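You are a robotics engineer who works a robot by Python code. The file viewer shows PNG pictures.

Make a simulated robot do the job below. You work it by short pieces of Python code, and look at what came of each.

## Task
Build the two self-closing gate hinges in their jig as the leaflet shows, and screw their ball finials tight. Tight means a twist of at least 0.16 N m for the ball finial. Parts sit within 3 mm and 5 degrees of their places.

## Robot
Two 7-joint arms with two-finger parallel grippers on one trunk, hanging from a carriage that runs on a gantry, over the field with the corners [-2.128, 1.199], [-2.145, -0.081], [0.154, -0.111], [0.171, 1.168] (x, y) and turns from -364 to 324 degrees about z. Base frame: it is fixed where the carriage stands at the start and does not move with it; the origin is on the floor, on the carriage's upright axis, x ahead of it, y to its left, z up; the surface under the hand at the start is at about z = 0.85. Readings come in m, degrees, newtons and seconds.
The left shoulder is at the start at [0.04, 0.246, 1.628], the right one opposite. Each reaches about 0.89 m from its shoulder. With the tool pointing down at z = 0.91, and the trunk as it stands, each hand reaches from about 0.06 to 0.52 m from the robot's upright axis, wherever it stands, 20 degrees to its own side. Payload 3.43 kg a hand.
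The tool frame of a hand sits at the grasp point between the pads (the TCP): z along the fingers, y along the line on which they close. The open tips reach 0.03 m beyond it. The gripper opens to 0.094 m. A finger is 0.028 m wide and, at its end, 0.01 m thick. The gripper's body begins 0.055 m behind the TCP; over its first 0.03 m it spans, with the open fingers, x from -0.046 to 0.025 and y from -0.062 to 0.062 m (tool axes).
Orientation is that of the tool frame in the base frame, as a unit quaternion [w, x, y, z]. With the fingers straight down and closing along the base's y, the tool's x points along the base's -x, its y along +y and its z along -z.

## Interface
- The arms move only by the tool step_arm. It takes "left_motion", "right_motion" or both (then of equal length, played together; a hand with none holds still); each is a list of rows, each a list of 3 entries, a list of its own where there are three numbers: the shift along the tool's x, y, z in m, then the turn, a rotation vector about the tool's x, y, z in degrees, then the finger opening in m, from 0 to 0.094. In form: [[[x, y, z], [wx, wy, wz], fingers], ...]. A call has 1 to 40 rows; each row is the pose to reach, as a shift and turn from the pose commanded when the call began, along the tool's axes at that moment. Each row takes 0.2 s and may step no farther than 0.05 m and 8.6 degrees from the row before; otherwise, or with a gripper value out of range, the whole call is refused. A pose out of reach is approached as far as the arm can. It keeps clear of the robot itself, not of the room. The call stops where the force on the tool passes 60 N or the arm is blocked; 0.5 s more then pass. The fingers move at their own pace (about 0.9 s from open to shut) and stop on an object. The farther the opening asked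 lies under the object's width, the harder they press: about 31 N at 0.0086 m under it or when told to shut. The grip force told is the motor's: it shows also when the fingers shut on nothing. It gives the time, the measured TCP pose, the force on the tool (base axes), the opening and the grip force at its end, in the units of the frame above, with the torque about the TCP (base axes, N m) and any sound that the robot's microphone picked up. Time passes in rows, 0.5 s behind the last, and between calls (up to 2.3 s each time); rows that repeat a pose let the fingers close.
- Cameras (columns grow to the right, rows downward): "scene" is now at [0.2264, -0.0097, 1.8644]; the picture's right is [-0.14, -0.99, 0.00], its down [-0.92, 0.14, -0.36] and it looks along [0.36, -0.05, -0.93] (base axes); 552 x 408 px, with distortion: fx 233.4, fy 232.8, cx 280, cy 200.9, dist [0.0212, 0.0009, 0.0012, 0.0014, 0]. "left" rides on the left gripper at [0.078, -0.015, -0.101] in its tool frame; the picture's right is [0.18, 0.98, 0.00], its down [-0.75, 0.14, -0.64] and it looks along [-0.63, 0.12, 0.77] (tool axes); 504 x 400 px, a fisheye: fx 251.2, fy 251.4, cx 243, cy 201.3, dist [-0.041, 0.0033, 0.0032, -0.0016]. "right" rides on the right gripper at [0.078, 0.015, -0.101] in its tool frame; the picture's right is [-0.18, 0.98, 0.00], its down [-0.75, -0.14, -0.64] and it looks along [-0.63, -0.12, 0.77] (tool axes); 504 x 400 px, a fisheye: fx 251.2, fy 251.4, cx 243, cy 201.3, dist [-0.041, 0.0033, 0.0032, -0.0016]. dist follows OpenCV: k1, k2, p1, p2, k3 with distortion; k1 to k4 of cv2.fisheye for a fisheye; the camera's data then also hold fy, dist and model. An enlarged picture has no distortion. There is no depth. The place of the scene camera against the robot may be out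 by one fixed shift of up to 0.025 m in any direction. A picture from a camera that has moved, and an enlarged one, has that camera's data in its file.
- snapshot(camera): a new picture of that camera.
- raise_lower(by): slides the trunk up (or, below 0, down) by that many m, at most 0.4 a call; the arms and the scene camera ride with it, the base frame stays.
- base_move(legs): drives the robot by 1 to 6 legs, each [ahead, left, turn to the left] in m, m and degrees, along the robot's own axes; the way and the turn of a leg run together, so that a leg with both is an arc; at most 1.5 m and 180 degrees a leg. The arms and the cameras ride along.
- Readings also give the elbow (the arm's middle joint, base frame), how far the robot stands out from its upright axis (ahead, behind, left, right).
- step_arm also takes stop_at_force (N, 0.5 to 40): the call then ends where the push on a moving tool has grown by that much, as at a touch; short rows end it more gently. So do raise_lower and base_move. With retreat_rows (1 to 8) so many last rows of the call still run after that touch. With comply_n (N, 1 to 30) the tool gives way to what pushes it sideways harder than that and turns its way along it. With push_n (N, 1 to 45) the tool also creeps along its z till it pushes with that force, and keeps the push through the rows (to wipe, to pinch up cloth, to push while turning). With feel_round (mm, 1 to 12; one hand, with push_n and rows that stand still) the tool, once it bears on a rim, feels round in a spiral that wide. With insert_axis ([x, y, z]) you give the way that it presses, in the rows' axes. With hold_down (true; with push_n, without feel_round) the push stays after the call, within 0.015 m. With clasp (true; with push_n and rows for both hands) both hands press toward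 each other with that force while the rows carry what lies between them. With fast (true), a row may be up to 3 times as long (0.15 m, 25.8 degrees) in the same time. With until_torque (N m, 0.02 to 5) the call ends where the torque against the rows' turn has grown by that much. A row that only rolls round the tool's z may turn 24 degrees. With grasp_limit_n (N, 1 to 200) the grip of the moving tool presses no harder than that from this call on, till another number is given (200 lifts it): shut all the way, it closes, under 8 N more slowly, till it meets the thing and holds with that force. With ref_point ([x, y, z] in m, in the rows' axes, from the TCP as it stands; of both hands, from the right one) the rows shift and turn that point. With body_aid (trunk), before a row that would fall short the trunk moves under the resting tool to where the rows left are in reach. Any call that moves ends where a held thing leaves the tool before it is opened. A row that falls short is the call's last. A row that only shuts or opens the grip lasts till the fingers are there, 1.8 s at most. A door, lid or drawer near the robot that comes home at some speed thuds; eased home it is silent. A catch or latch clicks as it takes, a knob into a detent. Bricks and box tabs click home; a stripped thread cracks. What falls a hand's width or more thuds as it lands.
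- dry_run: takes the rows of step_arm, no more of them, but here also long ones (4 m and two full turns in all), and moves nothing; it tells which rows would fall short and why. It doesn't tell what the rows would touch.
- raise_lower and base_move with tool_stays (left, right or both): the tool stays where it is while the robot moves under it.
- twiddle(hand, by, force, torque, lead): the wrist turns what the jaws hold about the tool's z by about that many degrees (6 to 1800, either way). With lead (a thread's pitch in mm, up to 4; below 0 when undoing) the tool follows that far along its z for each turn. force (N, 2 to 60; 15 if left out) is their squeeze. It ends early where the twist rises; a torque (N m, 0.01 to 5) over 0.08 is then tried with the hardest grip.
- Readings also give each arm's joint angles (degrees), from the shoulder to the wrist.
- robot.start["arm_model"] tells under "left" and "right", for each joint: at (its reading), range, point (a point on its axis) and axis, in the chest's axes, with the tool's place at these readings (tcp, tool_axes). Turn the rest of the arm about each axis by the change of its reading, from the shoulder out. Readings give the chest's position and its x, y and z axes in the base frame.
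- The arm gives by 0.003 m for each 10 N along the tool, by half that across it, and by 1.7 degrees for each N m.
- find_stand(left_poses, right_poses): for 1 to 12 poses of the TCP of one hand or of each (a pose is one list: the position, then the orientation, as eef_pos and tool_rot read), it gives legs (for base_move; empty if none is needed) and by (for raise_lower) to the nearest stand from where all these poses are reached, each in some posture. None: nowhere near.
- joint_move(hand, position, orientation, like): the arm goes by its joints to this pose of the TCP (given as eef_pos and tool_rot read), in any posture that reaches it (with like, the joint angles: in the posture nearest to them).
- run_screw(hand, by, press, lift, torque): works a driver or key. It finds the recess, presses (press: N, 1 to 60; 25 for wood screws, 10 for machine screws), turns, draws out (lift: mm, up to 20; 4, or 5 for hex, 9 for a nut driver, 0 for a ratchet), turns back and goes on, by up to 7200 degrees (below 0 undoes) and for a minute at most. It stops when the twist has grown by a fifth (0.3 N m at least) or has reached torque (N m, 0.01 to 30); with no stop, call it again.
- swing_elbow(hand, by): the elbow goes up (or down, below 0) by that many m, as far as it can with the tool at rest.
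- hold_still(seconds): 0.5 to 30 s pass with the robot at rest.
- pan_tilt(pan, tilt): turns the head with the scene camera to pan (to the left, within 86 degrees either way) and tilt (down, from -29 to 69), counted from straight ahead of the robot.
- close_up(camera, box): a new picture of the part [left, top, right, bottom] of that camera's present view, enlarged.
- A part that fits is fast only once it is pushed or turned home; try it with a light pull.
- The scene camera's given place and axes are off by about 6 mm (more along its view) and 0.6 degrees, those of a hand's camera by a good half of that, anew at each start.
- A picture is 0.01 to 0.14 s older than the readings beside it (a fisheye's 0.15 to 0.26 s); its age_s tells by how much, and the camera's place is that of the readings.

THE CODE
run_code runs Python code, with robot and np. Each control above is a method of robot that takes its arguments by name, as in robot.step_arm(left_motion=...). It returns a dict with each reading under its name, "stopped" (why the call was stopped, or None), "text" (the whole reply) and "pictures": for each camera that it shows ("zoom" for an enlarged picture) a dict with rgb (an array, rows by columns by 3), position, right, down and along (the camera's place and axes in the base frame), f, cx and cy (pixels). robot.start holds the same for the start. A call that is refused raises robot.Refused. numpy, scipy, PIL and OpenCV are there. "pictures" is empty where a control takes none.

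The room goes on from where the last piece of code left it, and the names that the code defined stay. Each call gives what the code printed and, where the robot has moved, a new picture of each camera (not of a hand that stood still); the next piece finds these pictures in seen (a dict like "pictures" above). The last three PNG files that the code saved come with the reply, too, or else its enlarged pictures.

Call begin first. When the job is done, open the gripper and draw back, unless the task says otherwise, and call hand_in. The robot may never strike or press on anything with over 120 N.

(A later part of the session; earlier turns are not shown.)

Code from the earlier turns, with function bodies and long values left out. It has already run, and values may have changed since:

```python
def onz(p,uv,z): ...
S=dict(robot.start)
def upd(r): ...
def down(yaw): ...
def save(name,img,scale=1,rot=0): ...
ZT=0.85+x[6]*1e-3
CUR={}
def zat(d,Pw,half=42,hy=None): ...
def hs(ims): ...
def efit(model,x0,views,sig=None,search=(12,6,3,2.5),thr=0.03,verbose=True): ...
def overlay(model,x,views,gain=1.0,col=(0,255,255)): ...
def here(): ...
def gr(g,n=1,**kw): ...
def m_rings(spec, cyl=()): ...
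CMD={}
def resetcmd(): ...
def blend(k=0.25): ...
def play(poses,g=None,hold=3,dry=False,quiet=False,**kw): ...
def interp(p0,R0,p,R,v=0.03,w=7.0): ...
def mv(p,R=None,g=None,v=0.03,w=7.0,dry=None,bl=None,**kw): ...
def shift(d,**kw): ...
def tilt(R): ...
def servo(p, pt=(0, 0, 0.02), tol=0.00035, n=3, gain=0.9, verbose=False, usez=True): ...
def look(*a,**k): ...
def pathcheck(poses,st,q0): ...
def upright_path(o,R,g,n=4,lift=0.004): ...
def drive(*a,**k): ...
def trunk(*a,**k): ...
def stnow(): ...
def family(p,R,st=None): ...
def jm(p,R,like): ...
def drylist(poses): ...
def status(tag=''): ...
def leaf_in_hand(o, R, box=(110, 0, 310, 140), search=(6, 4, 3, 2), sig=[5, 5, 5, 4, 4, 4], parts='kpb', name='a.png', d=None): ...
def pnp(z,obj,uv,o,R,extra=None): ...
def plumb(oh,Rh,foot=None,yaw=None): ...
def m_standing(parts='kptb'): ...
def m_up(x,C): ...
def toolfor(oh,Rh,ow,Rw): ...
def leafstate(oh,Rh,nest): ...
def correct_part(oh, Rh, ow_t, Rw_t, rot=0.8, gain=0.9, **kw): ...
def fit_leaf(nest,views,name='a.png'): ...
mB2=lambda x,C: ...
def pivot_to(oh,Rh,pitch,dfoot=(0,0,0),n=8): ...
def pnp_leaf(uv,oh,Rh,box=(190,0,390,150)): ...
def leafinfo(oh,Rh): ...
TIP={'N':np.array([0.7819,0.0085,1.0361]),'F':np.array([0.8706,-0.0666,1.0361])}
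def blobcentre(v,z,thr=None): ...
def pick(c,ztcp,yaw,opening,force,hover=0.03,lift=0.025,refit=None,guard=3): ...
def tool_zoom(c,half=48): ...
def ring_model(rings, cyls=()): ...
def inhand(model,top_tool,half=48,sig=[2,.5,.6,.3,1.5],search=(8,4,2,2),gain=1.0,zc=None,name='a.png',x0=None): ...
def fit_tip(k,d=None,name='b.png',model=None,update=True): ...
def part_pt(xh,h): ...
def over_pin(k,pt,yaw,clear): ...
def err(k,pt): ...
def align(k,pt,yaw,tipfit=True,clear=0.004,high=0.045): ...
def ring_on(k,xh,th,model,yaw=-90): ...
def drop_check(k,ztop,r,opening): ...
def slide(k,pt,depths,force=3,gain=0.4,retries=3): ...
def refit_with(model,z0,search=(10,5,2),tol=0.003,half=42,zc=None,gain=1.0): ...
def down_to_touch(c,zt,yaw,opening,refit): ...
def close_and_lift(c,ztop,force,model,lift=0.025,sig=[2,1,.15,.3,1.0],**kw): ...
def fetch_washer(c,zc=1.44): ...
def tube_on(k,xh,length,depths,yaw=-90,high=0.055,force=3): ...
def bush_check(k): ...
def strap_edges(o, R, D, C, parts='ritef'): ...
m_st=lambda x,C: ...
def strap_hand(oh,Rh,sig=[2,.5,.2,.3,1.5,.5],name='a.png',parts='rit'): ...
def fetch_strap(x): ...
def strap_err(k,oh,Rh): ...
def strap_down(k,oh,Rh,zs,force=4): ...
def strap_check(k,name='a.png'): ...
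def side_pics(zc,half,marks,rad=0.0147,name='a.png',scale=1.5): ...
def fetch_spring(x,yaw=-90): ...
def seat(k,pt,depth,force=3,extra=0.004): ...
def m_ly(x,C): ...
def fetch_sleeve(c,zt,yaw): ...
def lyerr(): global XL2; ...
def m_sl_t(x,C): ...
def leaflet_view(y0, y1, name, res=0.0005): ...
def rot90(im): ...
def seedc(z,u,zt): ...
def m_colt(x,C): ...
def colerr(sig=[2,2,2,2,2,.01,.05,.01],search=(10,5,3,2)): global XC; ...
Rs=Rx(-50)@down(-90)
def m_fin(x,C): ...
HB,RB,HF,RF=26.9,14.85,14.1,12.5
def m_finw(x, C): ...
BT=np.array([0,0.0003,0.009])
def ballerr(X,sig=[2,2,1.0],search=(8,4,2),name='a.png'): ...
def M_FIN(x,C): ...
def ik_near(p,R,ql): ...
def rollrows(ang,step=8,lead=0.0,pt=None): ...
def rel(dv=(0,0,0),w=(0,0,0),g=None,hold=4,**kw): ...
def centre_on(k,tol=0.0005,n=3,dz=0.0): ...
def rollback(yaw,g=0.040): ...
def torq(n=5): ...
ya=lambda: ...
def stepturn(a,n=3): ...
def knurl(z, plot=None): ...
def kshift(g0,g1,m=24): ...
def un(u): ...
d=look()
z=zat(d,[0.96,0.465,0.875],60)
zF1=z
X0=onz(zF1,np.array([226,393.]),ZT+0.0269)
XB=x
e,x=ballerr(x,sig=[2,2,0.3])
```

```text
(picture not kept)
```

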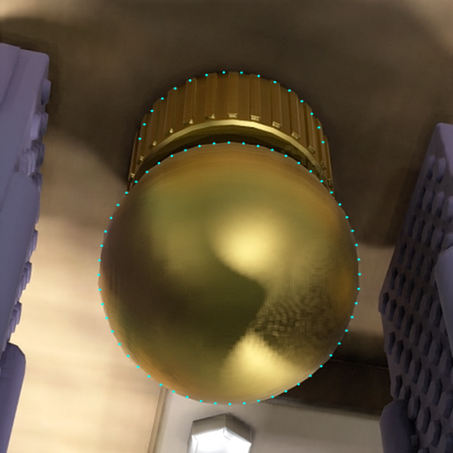

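```python
for i in range(3):
    if np.linalg.norm(e[:2])<0.0005: break
    shift([0.55*e[0],0.55*e[1],0],quiet=True,hold=3); e,x=ballerr(x,sig=[2,2,0.3])
z0=tool_zoom(BT+[0,0,0.008],50)
x0f=efit(M_FIN,[*BT*1e3,0,0],[z0],sig=[1,1,1,2,2],search=(6,3,2))
gr(0.035,n=2); gr(0.0,grasp_limit_n=7,n=3); gr(0.0,grasp_limit_n=22,n=2)
z1=tool_zoom(BT+[0,0,0.008],50)
x1f=efit(M_FIN,x0f,[z1],sig=[.5,1,.5,2,2],search=(6,3,2))
shift([0,0,0.03],v=0.005)
z2=tool_zoom(BT+[0,0,0.008],50)
x2f=efit(M_FIN,x1f,[z2],sig=[.5,1,.5,2,2],search=(6,3,2))
save('a.png',hs([overlay(M_FIN,x0f,[z0]),overlay(M_FIN,x1f,[z1]),overlay(M_FIN,x2f,[z2])]),0.9)
```

```text
fit [962.27 444.5  876.21] sd [0.05 0.02 0.07] n 71 / 72 med px 0.50 inl 0.73
need [ 0.75  0.17 -0.32] z [-0.0019 -0.0019 -1.    ] n 0
fit [962.35 444.9  876.66] sd [0.05 0.02 0.08] n 68 / 72 med px 0.57 inl 0.75
need [ 0.13 -1.03 -0.83] z [-0.0009 -0.0014 -1.    ] n 0
fit [962.06 443.89 877.57] sd [0.05 0.02 0.08] n 71 / 72 med px 0.54 inl 0.79
need [ 0.51  0.07 -0.73] z [-0.0022 -0.0021 -1.    ] n 0
fit [ 0.72  0.18  9.31 -0.    0.26] sd [0.06 0.03 0.09 0.13 0.14] n 55 / 57 med px 0.41 inl 0.85
grip F [0.1, 0.6, -0.5] T [-0.01, 0.0, -0.01] gap 0.0349 ff 0.0 p [0.9606, 0.4444, 0.8877] q [15, 80, -120, 40, 19, 38, 2] 
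grip F [-1.0, -0.5, 0.1] T [0.02, -0.02, 0.01] gap 0.0288 ff 8.4 p [0.9605, 0.4444, 0.8877] q [15, 80, -120, 40, 19, 38, 2] 
grip F [-0.4, 0.3, 0.8] T [0.01, -0.02, -0.03] gap 0.0281 ff 17.5 p [0.9605, 0.4444, 0.8877] q [15, 80, -120, 40, 19, 38, 2] 
fit [0.64 0.28 9.4  0.12 0.3 ] sd [0.06 0.03 0.09 0.14 0.15] n 56 / 57 med px 0.45 inl 0.86
mv F [-0.1, -0.5, -1.3] T [-0.01, -0.02, -0.03] gap 0.0281 ff 17.1 p [0.9617, 0.4441, 0.9183] q [25, 87, -122, 50, 9, 37, -9] 
fit [ 0.65  0.27  9.4  -0.09 -0.07] sd [0.06 0.03 0.08 0.12 0.13] n 56 / 57 med px 0.41 inl 0.82
at 1428 s; pictures: scene, left, z.png, a.png
```

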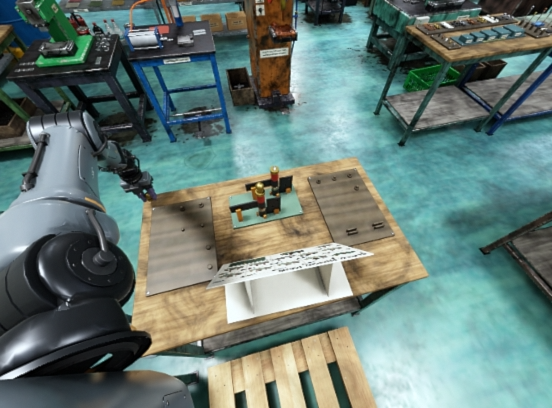

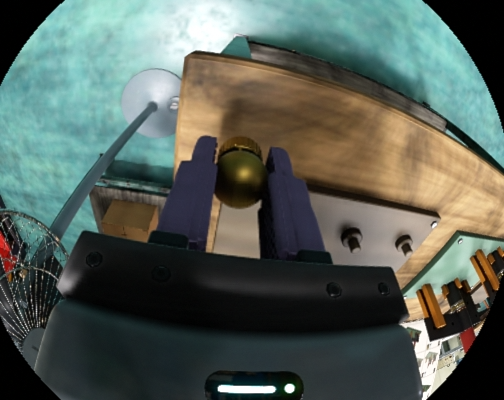

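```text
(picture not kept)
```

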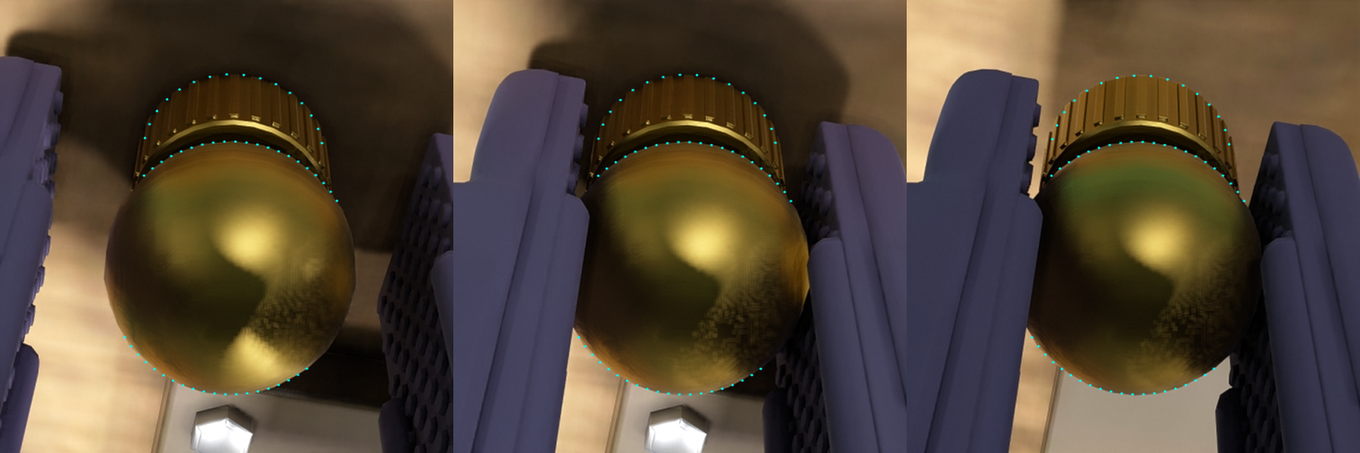

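```python
mv([0.90,0.38,0.98],down(-150),v=0.02)
mv([0.86,0.32,1.0],down(-90),v=0.02)
trunk(1.60)
drive(0.155,0.03,-76); status()
look(); resetcmd()
pt=np.array([0.00062,0.0004,0.0095+0.0269])
mv([0.87,0.0,1.16],down(-90),v=0.02)
mv([*TIP['F'][:2],1.15],down(-90),v=0.02)
mv(*over_pin('F',pt,-90,0.05))
z2=tool_zoom(BT+[0,0,0.008],50)
x2f=efit(M_FIN,x2f,[z2],sig=[.5,1,.5,2,2],search=(6,3,2)); save('c.png',overlay(M_FIN,x2f,[z2]),0.8)
e=align('F',pt,-90,high=0.05); status()
```

```text
mv F [-0.4, 0.1, -1.5] T [0.03, 0.0, -0.01] gap 0.0281 ff 17.7 p [0.8984, 0.3798, 0.9817] q [37, 107, -104, 83, -25, 20, 0] 
mv F [-0.1, 0.2, -2.1] T [-0.04, -0.01, -0.02] gap 0.0281 ff 17.6 p [0.8605, 0.3199, 0.9981] q [51, 111, -102, 94, -40, 10, 61] 
chest [0.1562, 0.2514, 1.5969]
trunk F [0.3, -0.5, -1.2] T [0.05, -0.02, 0.02] gap 0.0281 ff 17.4 p [0.8599, 0.3204, 1.1752] q [50, 111, -102, 94, -40, 10, 61] 
stand [0.154, 0.0341, -75.9] [0.1523, 0.0339, 1.5971]
drive F [0.0, 0.1, -2.1] T [-0.02, -0.04, -0.01] gap 0.0281 ff 17.2 p [0.8563, 0.086, 1.1755] q [50, 111, -102, 94, -40, 10, 61] 
 F [0.0, 0.1, -2.1] T [-0.02, -0.04, -0.01] gap 0.0281 ff 17.2 p [0.8563, 0.086, 1.1755] q [50, 111, -102, 94, -40, 10, 61] 
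look n 470 med 0.12 corr [ 1.11 -2.03  0.55 -0.02  0.06 -0.13] sig [0.09 0.06 0.04] p [0.8578 0.0837 1.1755] z [ 0.0025  0.0019 -1.    ] yaw -91.70
mv F [-0.6, 1.0, -2.0] T [-0.04, -0.04, 0.02] gap 0.0281 ff 17.0 p [0.8696, 0.0001, 1.1619] q [51, 101, -94, 88, -47, 8, 66] 
mv F [-0.1, 0.1, -1.2] T [-0.01, 0.02, -0.03] gap 0.0281 ff 17.4 p [0.8705, -0.0657, 1.1514] q [52, 92, -90, 83, -53, 6, 68] 
mv F [-0.1, 0.6, -1.4] T [0.02, -0.02, -0.02] gap 0.0281 ff 17.6 p [0.8709, -0.0654, 1.1235] q [50, 89, -91, 80, -49, 6, 68] 
fit [ 0.7   0.25  9.39 -0.09  0.09] sd [0.08 0.03 0.13 0.12 0.12] n 50 / 57 med px 0.39 inl 0.88
fit [ 870.75  -66.68 1036.08] sd [0.02 0.03 0.05] n 48 / 48 med px 0.38 inl 1.00
tip shift [ 0.02  0.05 -0.02]
  part-tip [ 0.48  0.65 14.4 ] n 361
  part-tip [-0.58 -0.44  9.12] n 352
  part-tip [ 0.3  -0.31  4.22] n 344
 F [0.0, 0.7, -1.1] T [-0.04, -0.01, -0.02] gap 0.0281 ff 17.6 p [0.8691, -0.067, 1.0761] q [45, 83, -93, 73, -43, 8, 70]
at 1446 s; pictures: scene, right, left, c.png, b.png, z.png
```

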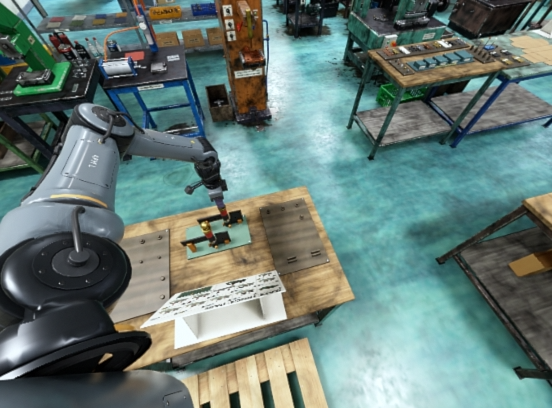

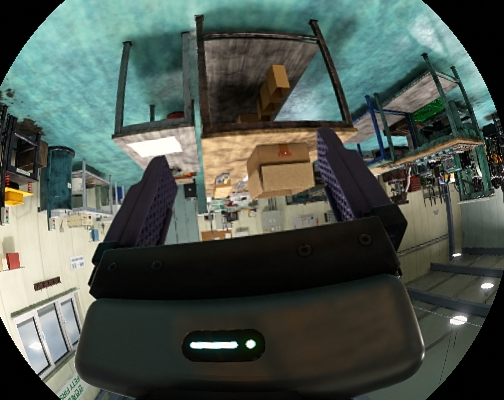

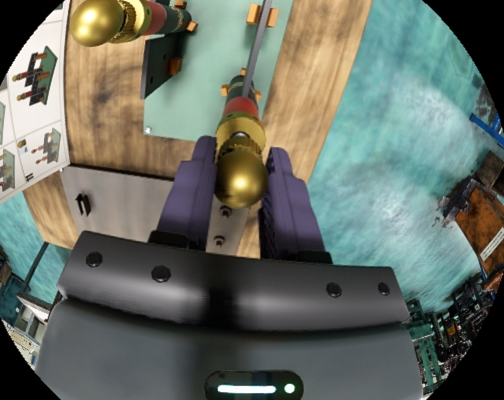

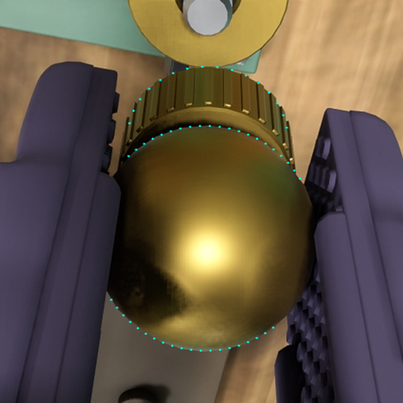

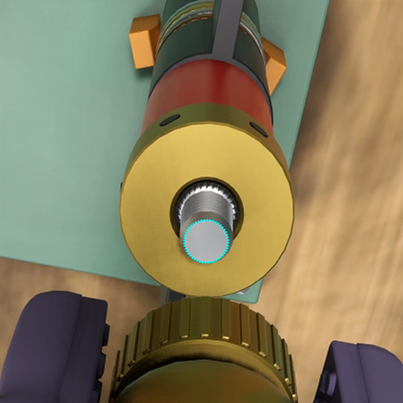

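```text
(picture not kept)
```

```python
pt=np.array([0.0007,0.0003,0.0094+0.0269])
e=err('F',pt)
shift([-0.4*e[0],-0.4*e[1],0.0014-e[2]],v=0.001,quiet=True,hold=3); e=err('F',pt)
if np.linalg.norm(e[:2])>0.0006:
    shift([-0.5*e[0],-0.5*e[1],-0.0003],v=0.001,quiet=True,hold=3); e=err('F',pt)
shift([-0.3*e[0],-0.3*e[1],-0.0075-e[2]],v=0.0006,stop_at_force=2.5); e=err('F',pt)
d=look(); z=zat(d,TIP['F']+[0,0,0.01],55); save('a.png',z['rgb'],1.0)
```

```text
part-tip [ 0.2  -0.23  4.32] n 344
  part-tip [-0.38  0.3   0.95] n 336
mv F [-0.5, -0.3, -2.4] T [-0.01, -0.01, -0.02] gap 0.0281 ff 16.8 p [0.8693, -0.0666, 1.0649] q [44, 82, -94, 71, -42, 8, 70] STOP stopped in row 13 (left hand): the force on the tool changed by as much as was asked; the comma
  part-tip [-0.07  0.13 -6.34] n 326
look n 325 med 0.08 corr [ 0.07 -0.46  0.32 -0.01  0.04 -0.02] sig [0.06 0.06 0.04] p [ 0.8704 -0.0673  1.066 ] z [ 0.0001  0.0015 -1.    ] yaw -89.68
at 1450 s; pictures: scene, left, z.png, a.png
```

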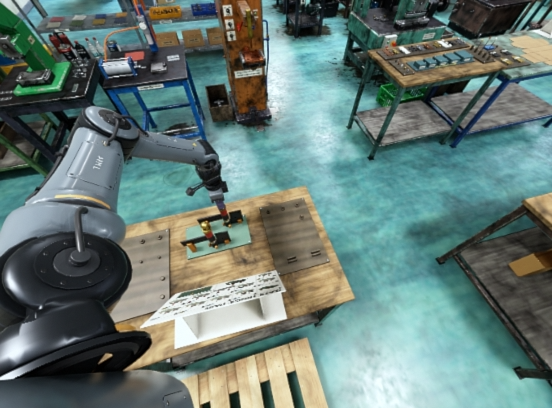

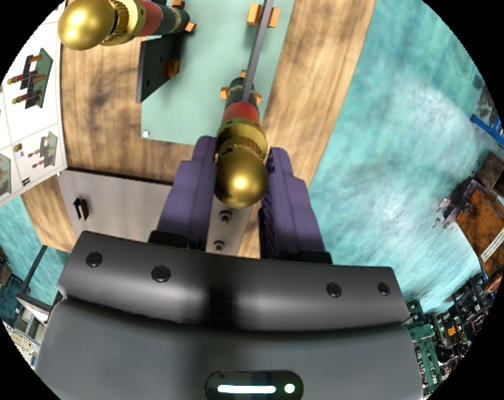

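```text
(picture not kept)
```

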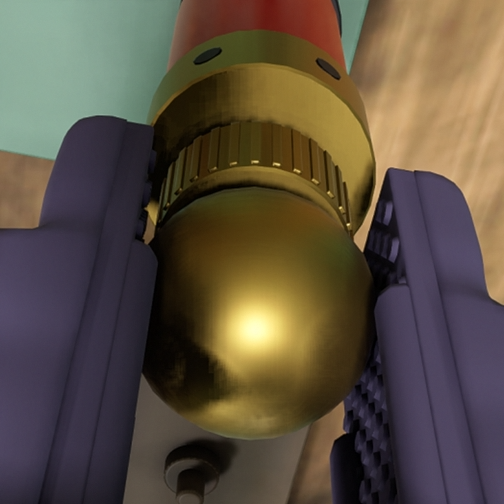

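```python
rows=rollrows(216,pt=np.array([0.0007,0.0003,0])); rows+= [rows[-1]]*3
r=upd(robot.step_arm(left_motion=rows,push_n=4,until_torque=0.12)); status(); print(r['text'][:300] if r['stopped'] else '')
d=look(); resetcmd(); e=err('F',pt)
z2=tool_zoom(BT+[0,0,0.008],50)
x2f=efit(M_FIN,x2f,[z2],sig=[.5,1,.5,2,2],search=(6,3,2)); save('a.png',overlay(M_FIN,x2f,[z2]),1.0)
rel((0,0,-0.0012)); e=err('F',pt)
rel((0,0,-0.0010)); e=err('F',pt)
```

```text
F [-1.3, 3.2, 3.5] T [0.05, 0.17, -0.01] gap 0.0286 ff 17.0 p [0.8716, -0.0652, 1.0657] q [53, 81, -104, 71, -40, 10, -145] 

look n 385 med 0.08 corr [-0.47 -0.34  0.48  0.02 -0.17 -0.01] sig [0.08 0.05 0.04] p [ 0.8711 -0.0664  1.0651] z [ 0.0012  0.0018 -1.    ] yaw 53.95
  part-tip [-0.27 -0.05 -7.3 ] n 385
fit [ 0.67  0.33  9.57 -0.08  0.39] sd [0.06 0.03 0.08 0.1  0.11] n 56 / 57 med px 0.39 inl 0.88
rel F [-0.4, 2.3, 1.3] T [0.01, 0.07, -0.01] gap 0.0286 ff 17.6 p [0.8711, -0.0653, 1.0646] q [53, 82, -104, 71, -40, 9, -145] 
  part-tip [-0.27 -0.09 -7.28] n 385
rel F [-0.1, 2.5, -2.7] T [0.06, 0.05, -0.02] gap 0.0286 ff 17.1 p [0.8712, -0.0653, 1.0646] q [53, 82, -104, 71, -40, 9, -145] 
  part-tip [-0.25 -0.09 -7.25] n 385
at 1458 s; pictures: scene, left, a.png, z.png
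```

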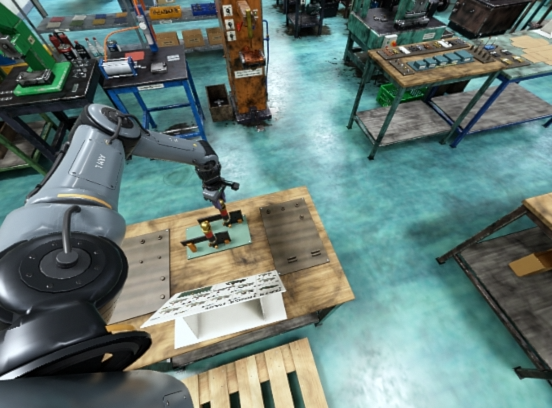

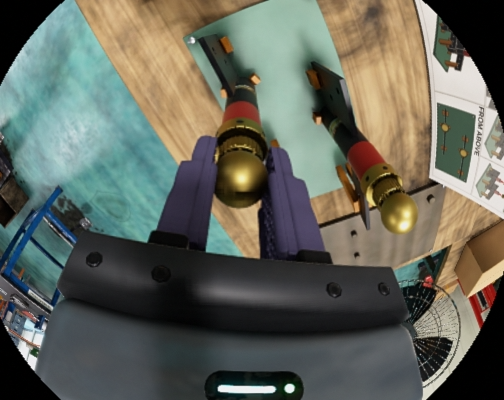

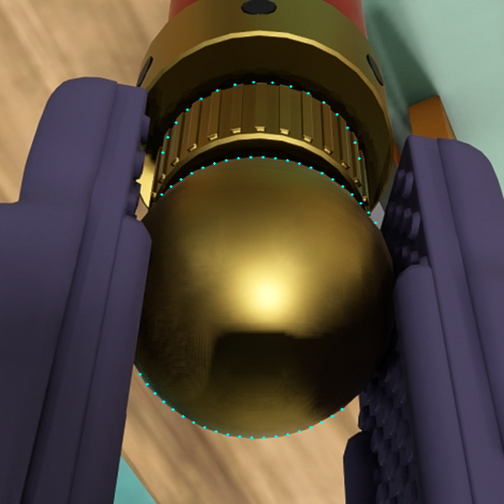

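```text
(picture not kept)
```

```python
rel((0,0,-0.0009)); e=err('F',pt); assert e[2]<-0.007
rel((0,0,0.0013))
gr(0.040,n=2); look(verbose=False); resetcmd()
rollback(-120)
centre_on('F')
XBf=np.array([*TIP['F'][:2]*1e3,TIP['F'][2]*1e3-7.6+HB])
e,x=ballerr(XBf,sig=[1,1,0.5],search=(6,3,2))
r=upd(robot.twiddle(hand='left',by=1080,force=15,lead=1.5)); status(); print(r['text'][-120:])
d=look(); resetcmd()
e,x=ballerr(XBf-[0,0,4.5],sig=[1,1,1.5],search=(10,6,3,2))
```

```text
rel F [0.0, 2.0, -8.3] T [0.0, -0.01, 0.0] gap 0.0286 ff 17.8 p [0.8707, -0.0657, 1.0646] q [53, 82, -104, 71, -39, 9, -145] 
  part-tip [-0.7  -0.56 -7.26] n 385
rel F [-1.1, 1.0, -2.3] T [0.05, 0.06, 0.02] gap 0.0286 ff 17.1 p [0.871, -0.0657, 1.0646] q [53, 82, -104, 71, -39, 9, -145] 
grip F [-0.6, 0.3, -0.4] T [-0.02, 0.02, 0.01] gap 0.0401 ff 0.0 p [0.8729, -0.0663, 1.0665] q [53, 82, -104, 71, -40, 10, -145] 
back F [-0.8, -0.5, -0.1] T [-0.02, 0.02, 0.03] gap 0.0401 ff 0.0 p [0.8716, -0.0657, 1.0653] q [39, 82, -87, 70, -42, 8, 38] 
  centre [-1.36  0.83] z 1.0655 [ 0.0014 -0.0016]
  centre [-0.46  0.55] z 1.0657 [ 0.0016 -0.0013]
  centre [-0.24 -0.8 ] z 1.0657 [ 0.0016 -0.0013]
  centre [-0.18 -0.77] z 1.0657 [ 0.0015 -0.0014]
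fit [ 870.45  -67.29 1055.39] sd [0.02 0.05 0.08] n 67 / 72 med px 0.41 inl 0.87
need [-0.59 -1.29 -1.28] z [ 0.0016 -0.0013 -1.    ] n 327
 F [0.9, 0.4, 0.0] T [-0.03, 0.01, 0.0] gap 0.0446 ff 0.0 p [0.8698, -0.0656, 1.0613] q [22, 81, -67, 70, -45, 5, -145] 
   !! ['fingers rolled: 1080.0', 'strokes: 7']
, [0.9698, 0.2438, 0.0], [0.0, 0.0, 1.0]]
head pan, tilt: [59.9, 55.0]
stops so far: 7
fingers rolled: 1080.0
strokes: 7
look n 380 med 0.08 corr [ 0.04 -0.44  0.13  0.1  -0.02  0.06] sig [0.06 0.04 0.04] p [ 0.8701 -0.0668  1.0611] z [ 0.0148 -0.0009 -0.9999] yaw 59.43
fit [ 870.15  -66.8  1050.65] sd [0.02 0.04 0.07] n 69 / 72 med px 0.52 inl 0.78
need [ 0.18 -0.09 -1.49] z [ 0.0149 -0.0009 -0.9999] n 383
at 1530 s; pictures: scene, left, z.png, a.png
```

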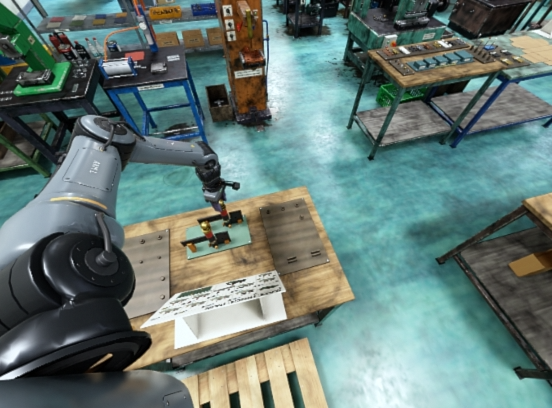

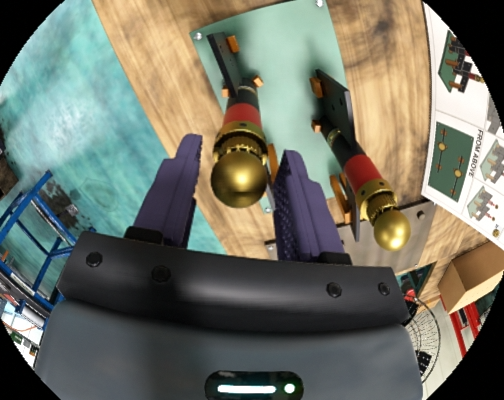

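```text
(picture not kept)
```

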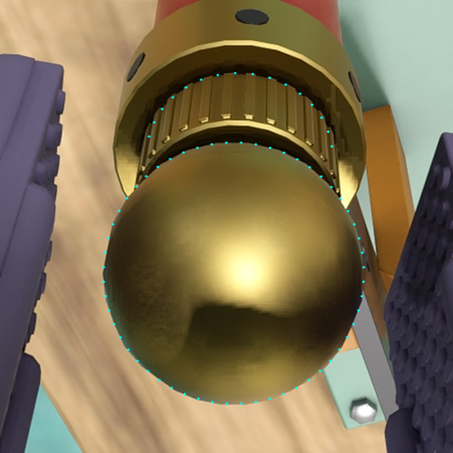

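```python
TIPF0=TIP['F'].copy(); TIP['F'][:2]=[0.8704,-0.0669]
rollback(-80)
centre_on('F')
gr(0.0,grasp_limit_n=12,n=3)
t0=torq(4)
rows=rollrows(160,step=4,lead=0.0015)
r=upd(robot.step_arm(left_motion=rows,until_torque=0.08)); status(); print(r['stopped'])
resetcmd(); t=torq(3)
```

```text
back F [-0.1, -1.0, -0.3] T [0.0, 0.0, -0.03] gap 0.0397 ff 0.0 p [0.8709, -0.0655, 1.0612] q [1, 77, -36, 67, -52, 0, 68] 
  centre [-0.69 -0.78] z 1.0613 [-0.0008 -0.0028]
  centre [-0.7  -0.81] z 1.0614 [-0.001  -0.0029]
  centre [ 0.53 -0.11] z 1.0625 [-0.001  -0.0027]
  centre [ 0.59 -0.03] z 1.0624 [-0.0011 -0.0028]
grip F [0.4, -1.2, 0.1] T [-0.01, 0.02, -0.01] gap 0.0287 ff 11.3 p [0.8695, -0.0657, 1.0617] q [1, 77, -36, 68, -53, 0, 68] 
  Tz [ 0.   -0.03 -0.02  0.01] mean -0.010 F [ 0.   0.2 -0.2] J7 68.1
 F [-1.1, -0.2, 0.2] T [-0.04, 0.0, -0.11] gap 0.0287 ff 10.7 p [0.8717, -0.0676, 1.0613] q [13, 79, -54, 69, -48, 4, -50] STOP stopped in row 32 (left hand): the torque grew by the amount asked; the commanded pose is now t
stopped in row 32 (left hand): the torque grew by the amount asked; the commanded pose is now the measured one
  Tz [-0.13 -0.13 -0.09] mean -0.117 F [-0.4 -0.3  0.2] J7 -49.6
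at 1551 s; pictures: scene, left, z.png
```

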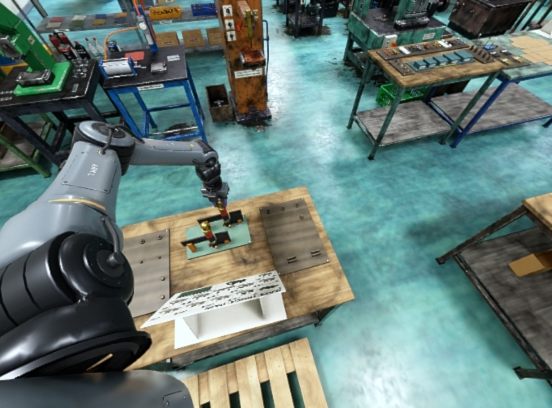

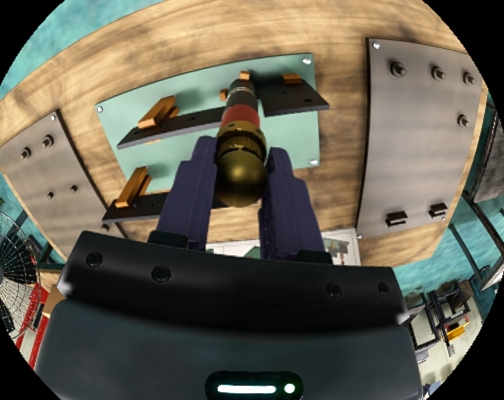

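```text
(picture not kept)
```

```python
gr(0.0,grasp_limit_n=200,n=3)
look(verbose=False); x2f=np.array([0,0.3,11.5,0,0]); zz=tool_zoom(BT+[0,0,0.016],50)
x2f=efit(M_FIN,x2f,[zz],sig=[1,1,1.5,.5,.5],search=(10,6,3,2))
K=[knurl(zz)]
for i in range(10):
    t=stepturn(2.5,n=3); look(verbose=False); K.append(knurl(tool_zoom(BT+[0,0,0.016],50))); print('   slip',kshift(K[-2][0],K[-1][0]))
    if t>0.245: break
save('a.png',np.vstack([np.repeat(k[1],2,0) for k in K]),1.6)
```

```text
grip F [0.4, -0.9, 0.1] T [0.0, -0.03, 0.0] gap 0.0279 ff 29.6 p [0.8717, -0.0676, 1.0613] q [13, 79, -54, 69, -48, 4, -50] 
fit [-0.37  0.24 11.47  0.08  0.09] sd [0.06 0.03 0.1  0.11 0.12] n 56 / 57 med px 0.36 inl 0.86
  Tz [0.17 0.19 0.16] mean 0.173 F [0.3 2.5 0.1] J7 -51.9
   slip 0.0
  Tz [0.14 0.13 0.17] mean 0.147 F [-0.   0.6  0.2] J7 -54.2
   slip 0.0
  Tz [0.18 0.21 0.2 ] mean 0.197 F [ 0.1 -0.   0.2] J7 -56.6
   slip 0.0
  Tz [0.23 0.22 0.23] mean 0.227 F [-0.1 -0.2 -0. ] J7 -59.0
   slip 0.0
  Tz [0.24 0.21 0.21] mean 0.220 F [ 0. -0.  0.] J7 -61.4
   slip 0.0
  Tz [0.26 0.25 0.24] mean 0.250 F [-0.2  0.   0.1] J7 -63.7
   slip 0.0
at 1566 s; pictures: scene, left, z.png, a.png
```

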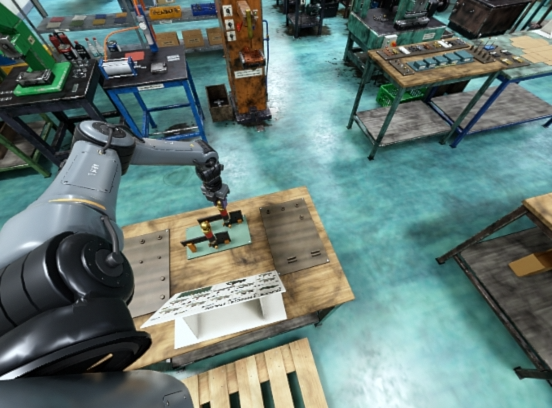

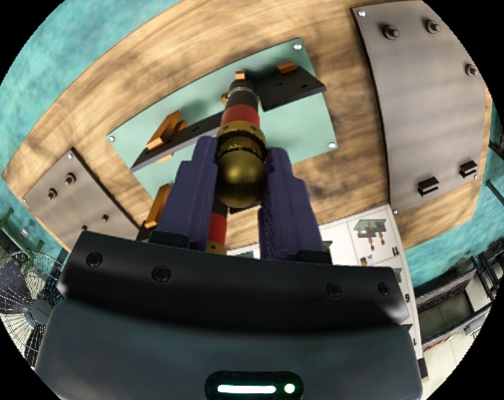

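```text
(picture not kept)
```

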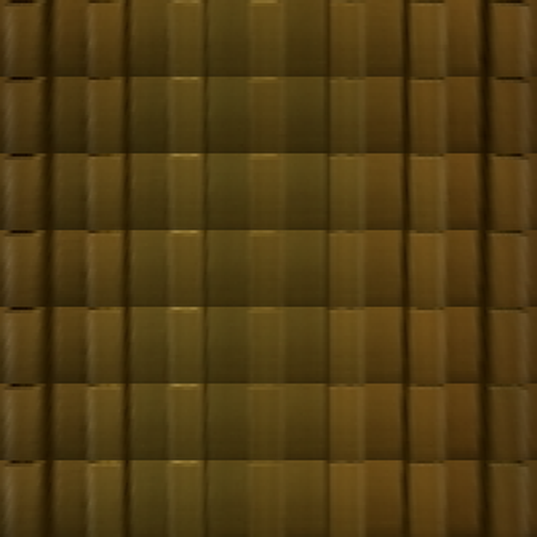

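```python
gr(0.046,n=3); look(verbose=False); resetcmd()
mv([*CMD['p'][:2],1.135],v=0.01)
rollback(-90,g=0.094)
mv([0.83,-0.03,1.17],down(-90))
dT=look(); zT=zat(dT,[0.826,-0.01,0.93],125); save('b.png',zT['rgb'],1.4)
mv([0.83,0.20,1.13],down(-90))
d=look()
mv([0.83,0.20,1.07],Rs)
mv([0.83,0.20,1.03],Rs,v=0.015)
d=look(usemap=False)
side_pics(0.965,88,[0.864,0.969,1.010,1.0235])
```

```text
grip F [-0.7, -0.3, 0.1] T [0.02, 0.02, -0.03] gap 0.0462 ff 0.0 p [0.8719, -0.0676, 1.0612] q [14, 79, -56, 69, -48, 4, -64] 
mv F [-0.1, 0.1, 0.1] T [0.01, -0.03, -0.02] gap 0.0462 ff 0.2 p [0.8693, -0.0652, 1.1337] q [14, 90, -54, 81, -50, 6, -58] 
back F [-0.1, 0.4, -0.3] T [-0.01, 0.0, -0.02] gap 0.0938 ff 0.1 p [0.8699, -0.0667, 1.1342] q [13, 90, -53, 81, -50, 6, 69] 
mv F [0.5, -0.1, 0.1] T [0.01, -0.01, 0.0] gap 0.0938 ff 0.1 p [0.8283, -0.0285, 1.1713] q [10, 104, -61, 99, -38, 7, 79] 
look n 580 med 0.15 corr [-0.53 -1.28 -0.27  0.04  0.04  0.04] sig [0.05 0.05 0.03] p [ 0.8283 -0.0296  1.1705] z [ 0.0022 -0.0014 -1.    ] yaw -90.06
mv F [-0.1, 1.1, -0.4] T [-0.03, -0.02, 0.02] gap 0.0938 ff 0.1 p [0.8308, 0.2007, 1.1281] q [5, 106, -100, 92, 5, 14, 74] 
look n 379 med 0.13 corr [ 0.84 -0.67  0.14  0.03  0.06 -0.01] sig [0.07 0.04 0.05] p [0.8314 0.2002 1.1291] z [ 0.0007 -0.002  -1.    ] yaw -90.09
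mv F [-0.3, 0.2, -0.2] T [0.03, 0.05, -0.01] gap 0.0938 ff 0.0 p [0.8308, 0.2005, 1.0706] q [-43, 50, -31, 23, 66, 62, 98] 
mv F [-0.1, 0.2, -0.2] T [0.01, 0.01, -0.03] gap 0.0938 ff 0.1 p [0.8294, 0.2, 1.0291] q [-35, 45, -24, 16, 44, 73, 78] 
look n 0 med 0.00 corr [0. 0. 0. 0. 0. 0.] sig [0.5 0.5 0.5] p [0.8297 0.2    1.0289] z [ 0.0023 -0.7667 -0.6421] yaw -89.96
at 1581 s; pictures: scene, left, b.png, z.png, a.png
```

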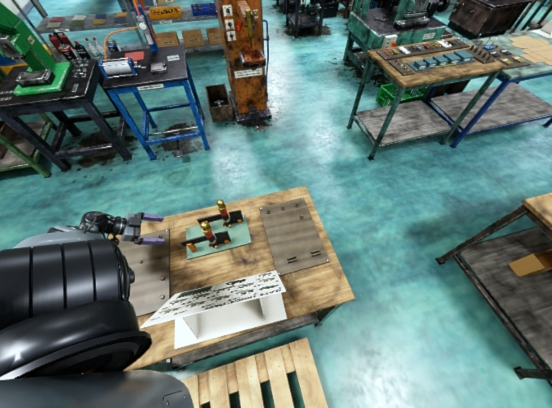

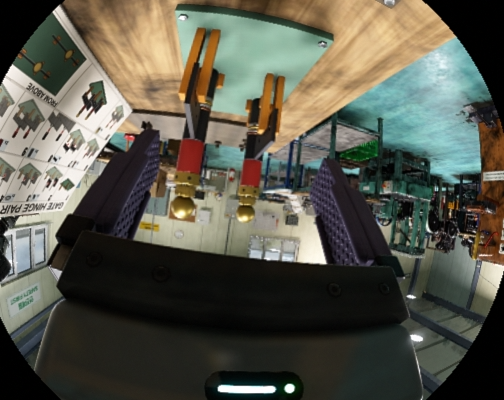

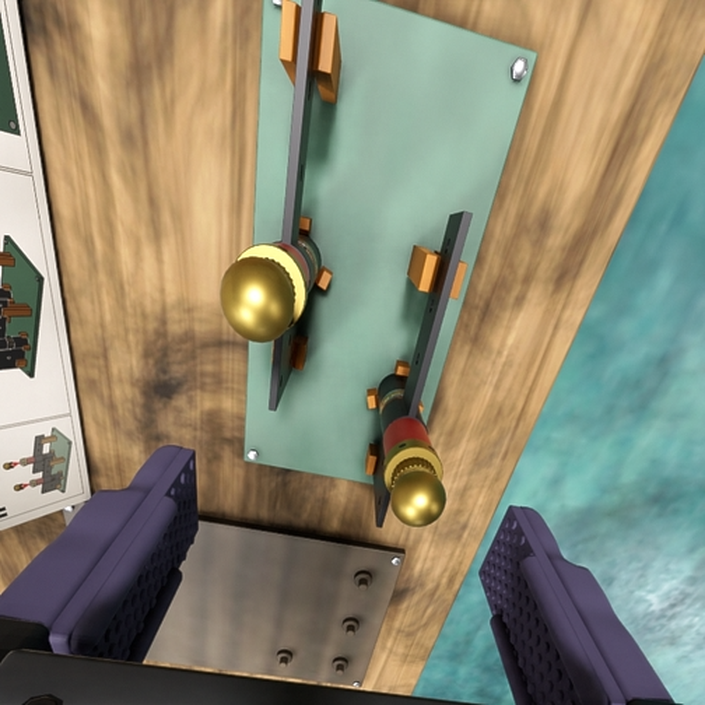

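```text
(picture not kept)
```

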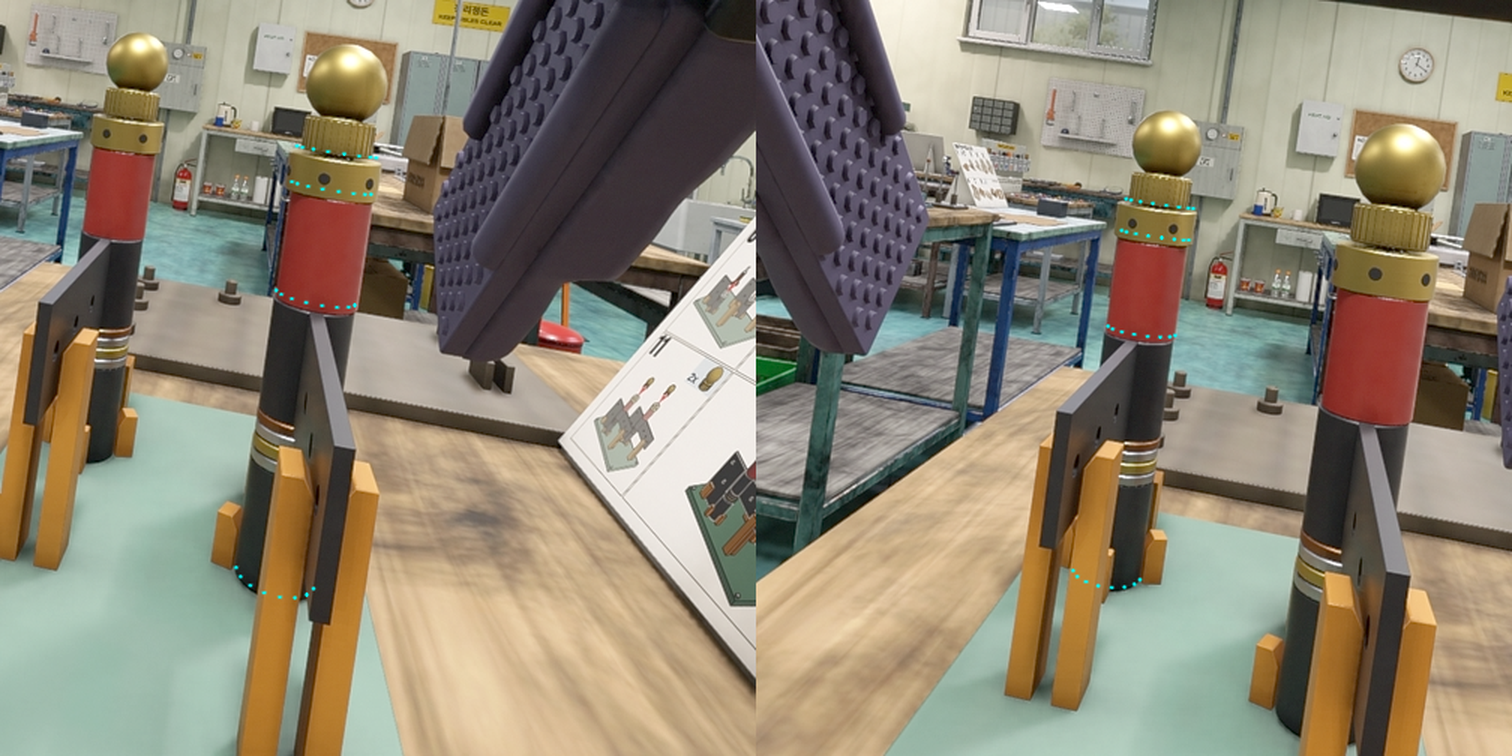

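```python
ims=[]
for k,h in (('N',22),('F',18)):
    v=zat(CUR,[*TIP[k][:2],1.027],h); ims.append(np.rot90(v['rgb'],2))
save('a.png',hs(ims),1.2)
ims=[]
for k,h in (('N',24),('F',20)):
    v=zat(CUR,[*TIP[k][:2],0.918],h); ims.append(np.rot90((255*(v['rgb']/255.)**(1/1.4)).astype(np.uint8),2))
save('b.png',hs(ims),1.2)
```

```text
at 1581 s; pictures: a.png, b.png
```

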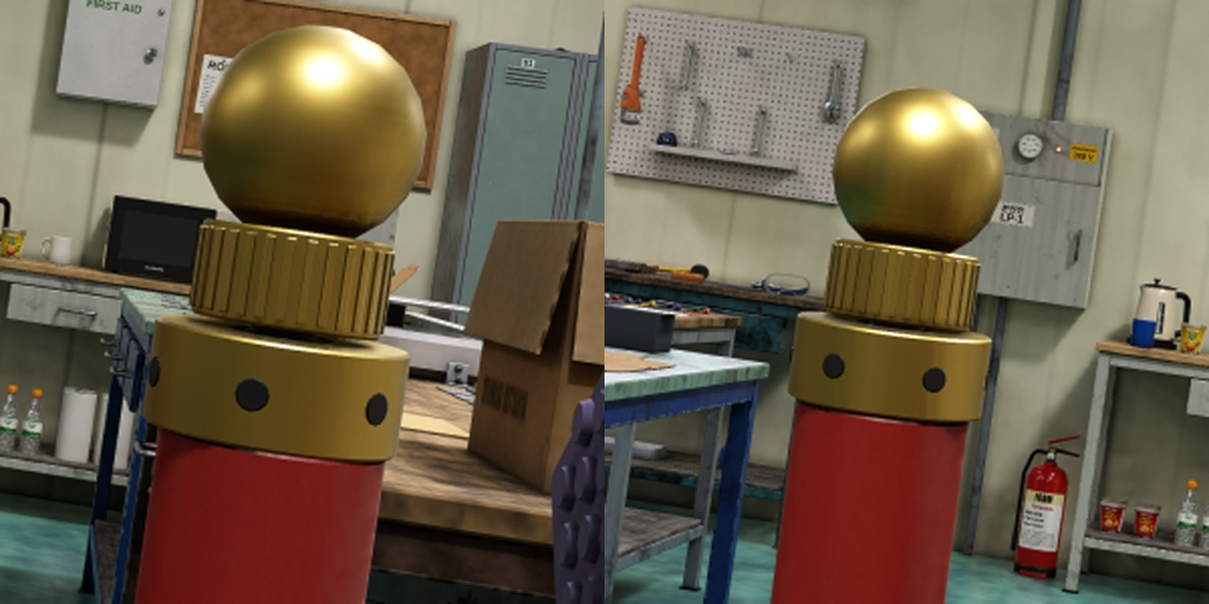

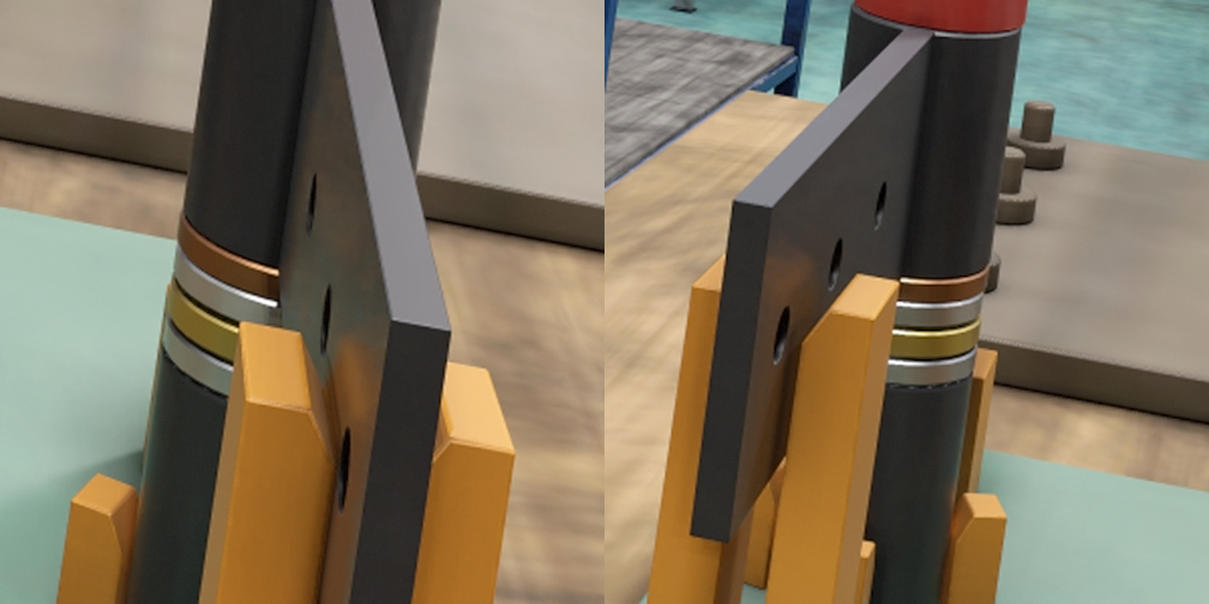

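```python
mv([0.82,0.21,1.10],Rs,v=0.02)
mv([0.78,0.24,1.20],down(-90),g=0.094)
mv([0.70,0.28,1.27],down(-90))
upd(robot.pan_tilt(pan=68,tilt=55))
upd(robot.hold_still(seconds=2)); status()
r=robot.close_up(camera='scene',box=[120,160,400,367]); save('a.png',r['pictures']['zoom']['rgb'],1.8)
```

```text
mv F [0.2, 0.5, -0.4] T [-0.01, 0.0, 0.02] gap 0.0938 ff 0.0 p [0.8197, 0.21, 1.1017] q [-52, 56, -41, 32, 77, 47, 104] 
mv F [0.4, 0.4, -0.7] T [-0.03, 0.0, 0.04] gap 0.0938 ff 0.1 p [0.781, 0.2413, 1.2002] q [-49, 115, -83, 104, 43, 6, 86] 
mv F [0.2, 0.6, -0.2] T [0.01, -0.01, 0.01] gap 0.0938 ff 0.0 p [0.6999, 0.281, 1.2685] q [-46, 118, -101, 118, 56, 4, 72] 
 F [0.0, 0.4, 0.5] T [0.02, -0.02, 0.01] gap 0.0938 ff 0.0 p [0.7, 0.281, 1.2684] q [-46, 118, -101, 118, 56, 4, 72]
at 1590 s; pictures: scene, left, a.png
```

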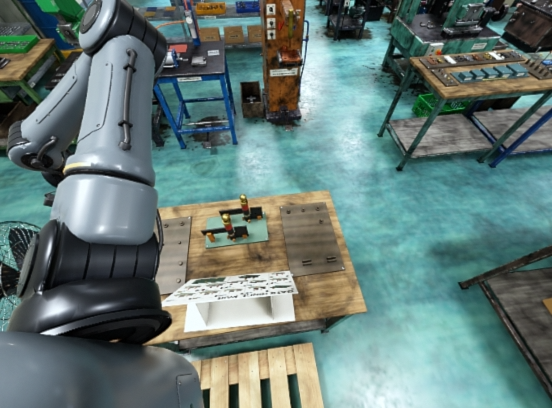

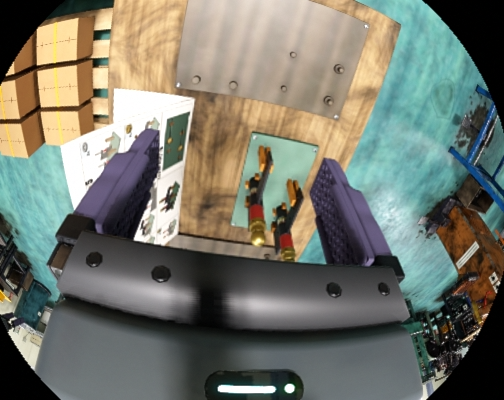

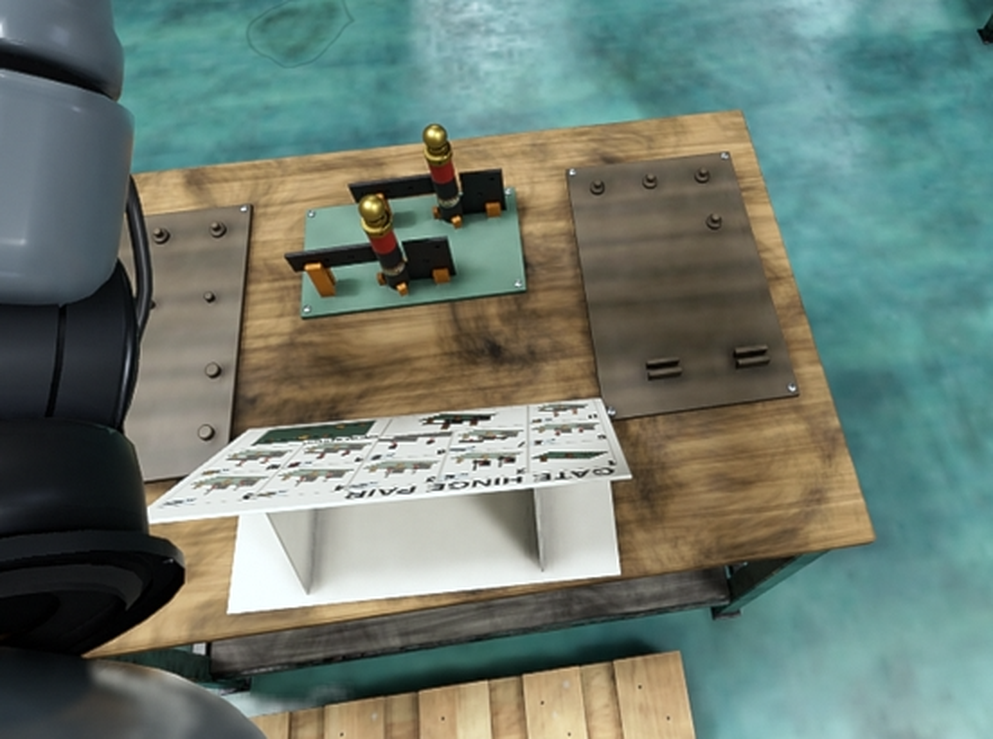

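Request:
hand_in()

```text
Handed in.
```

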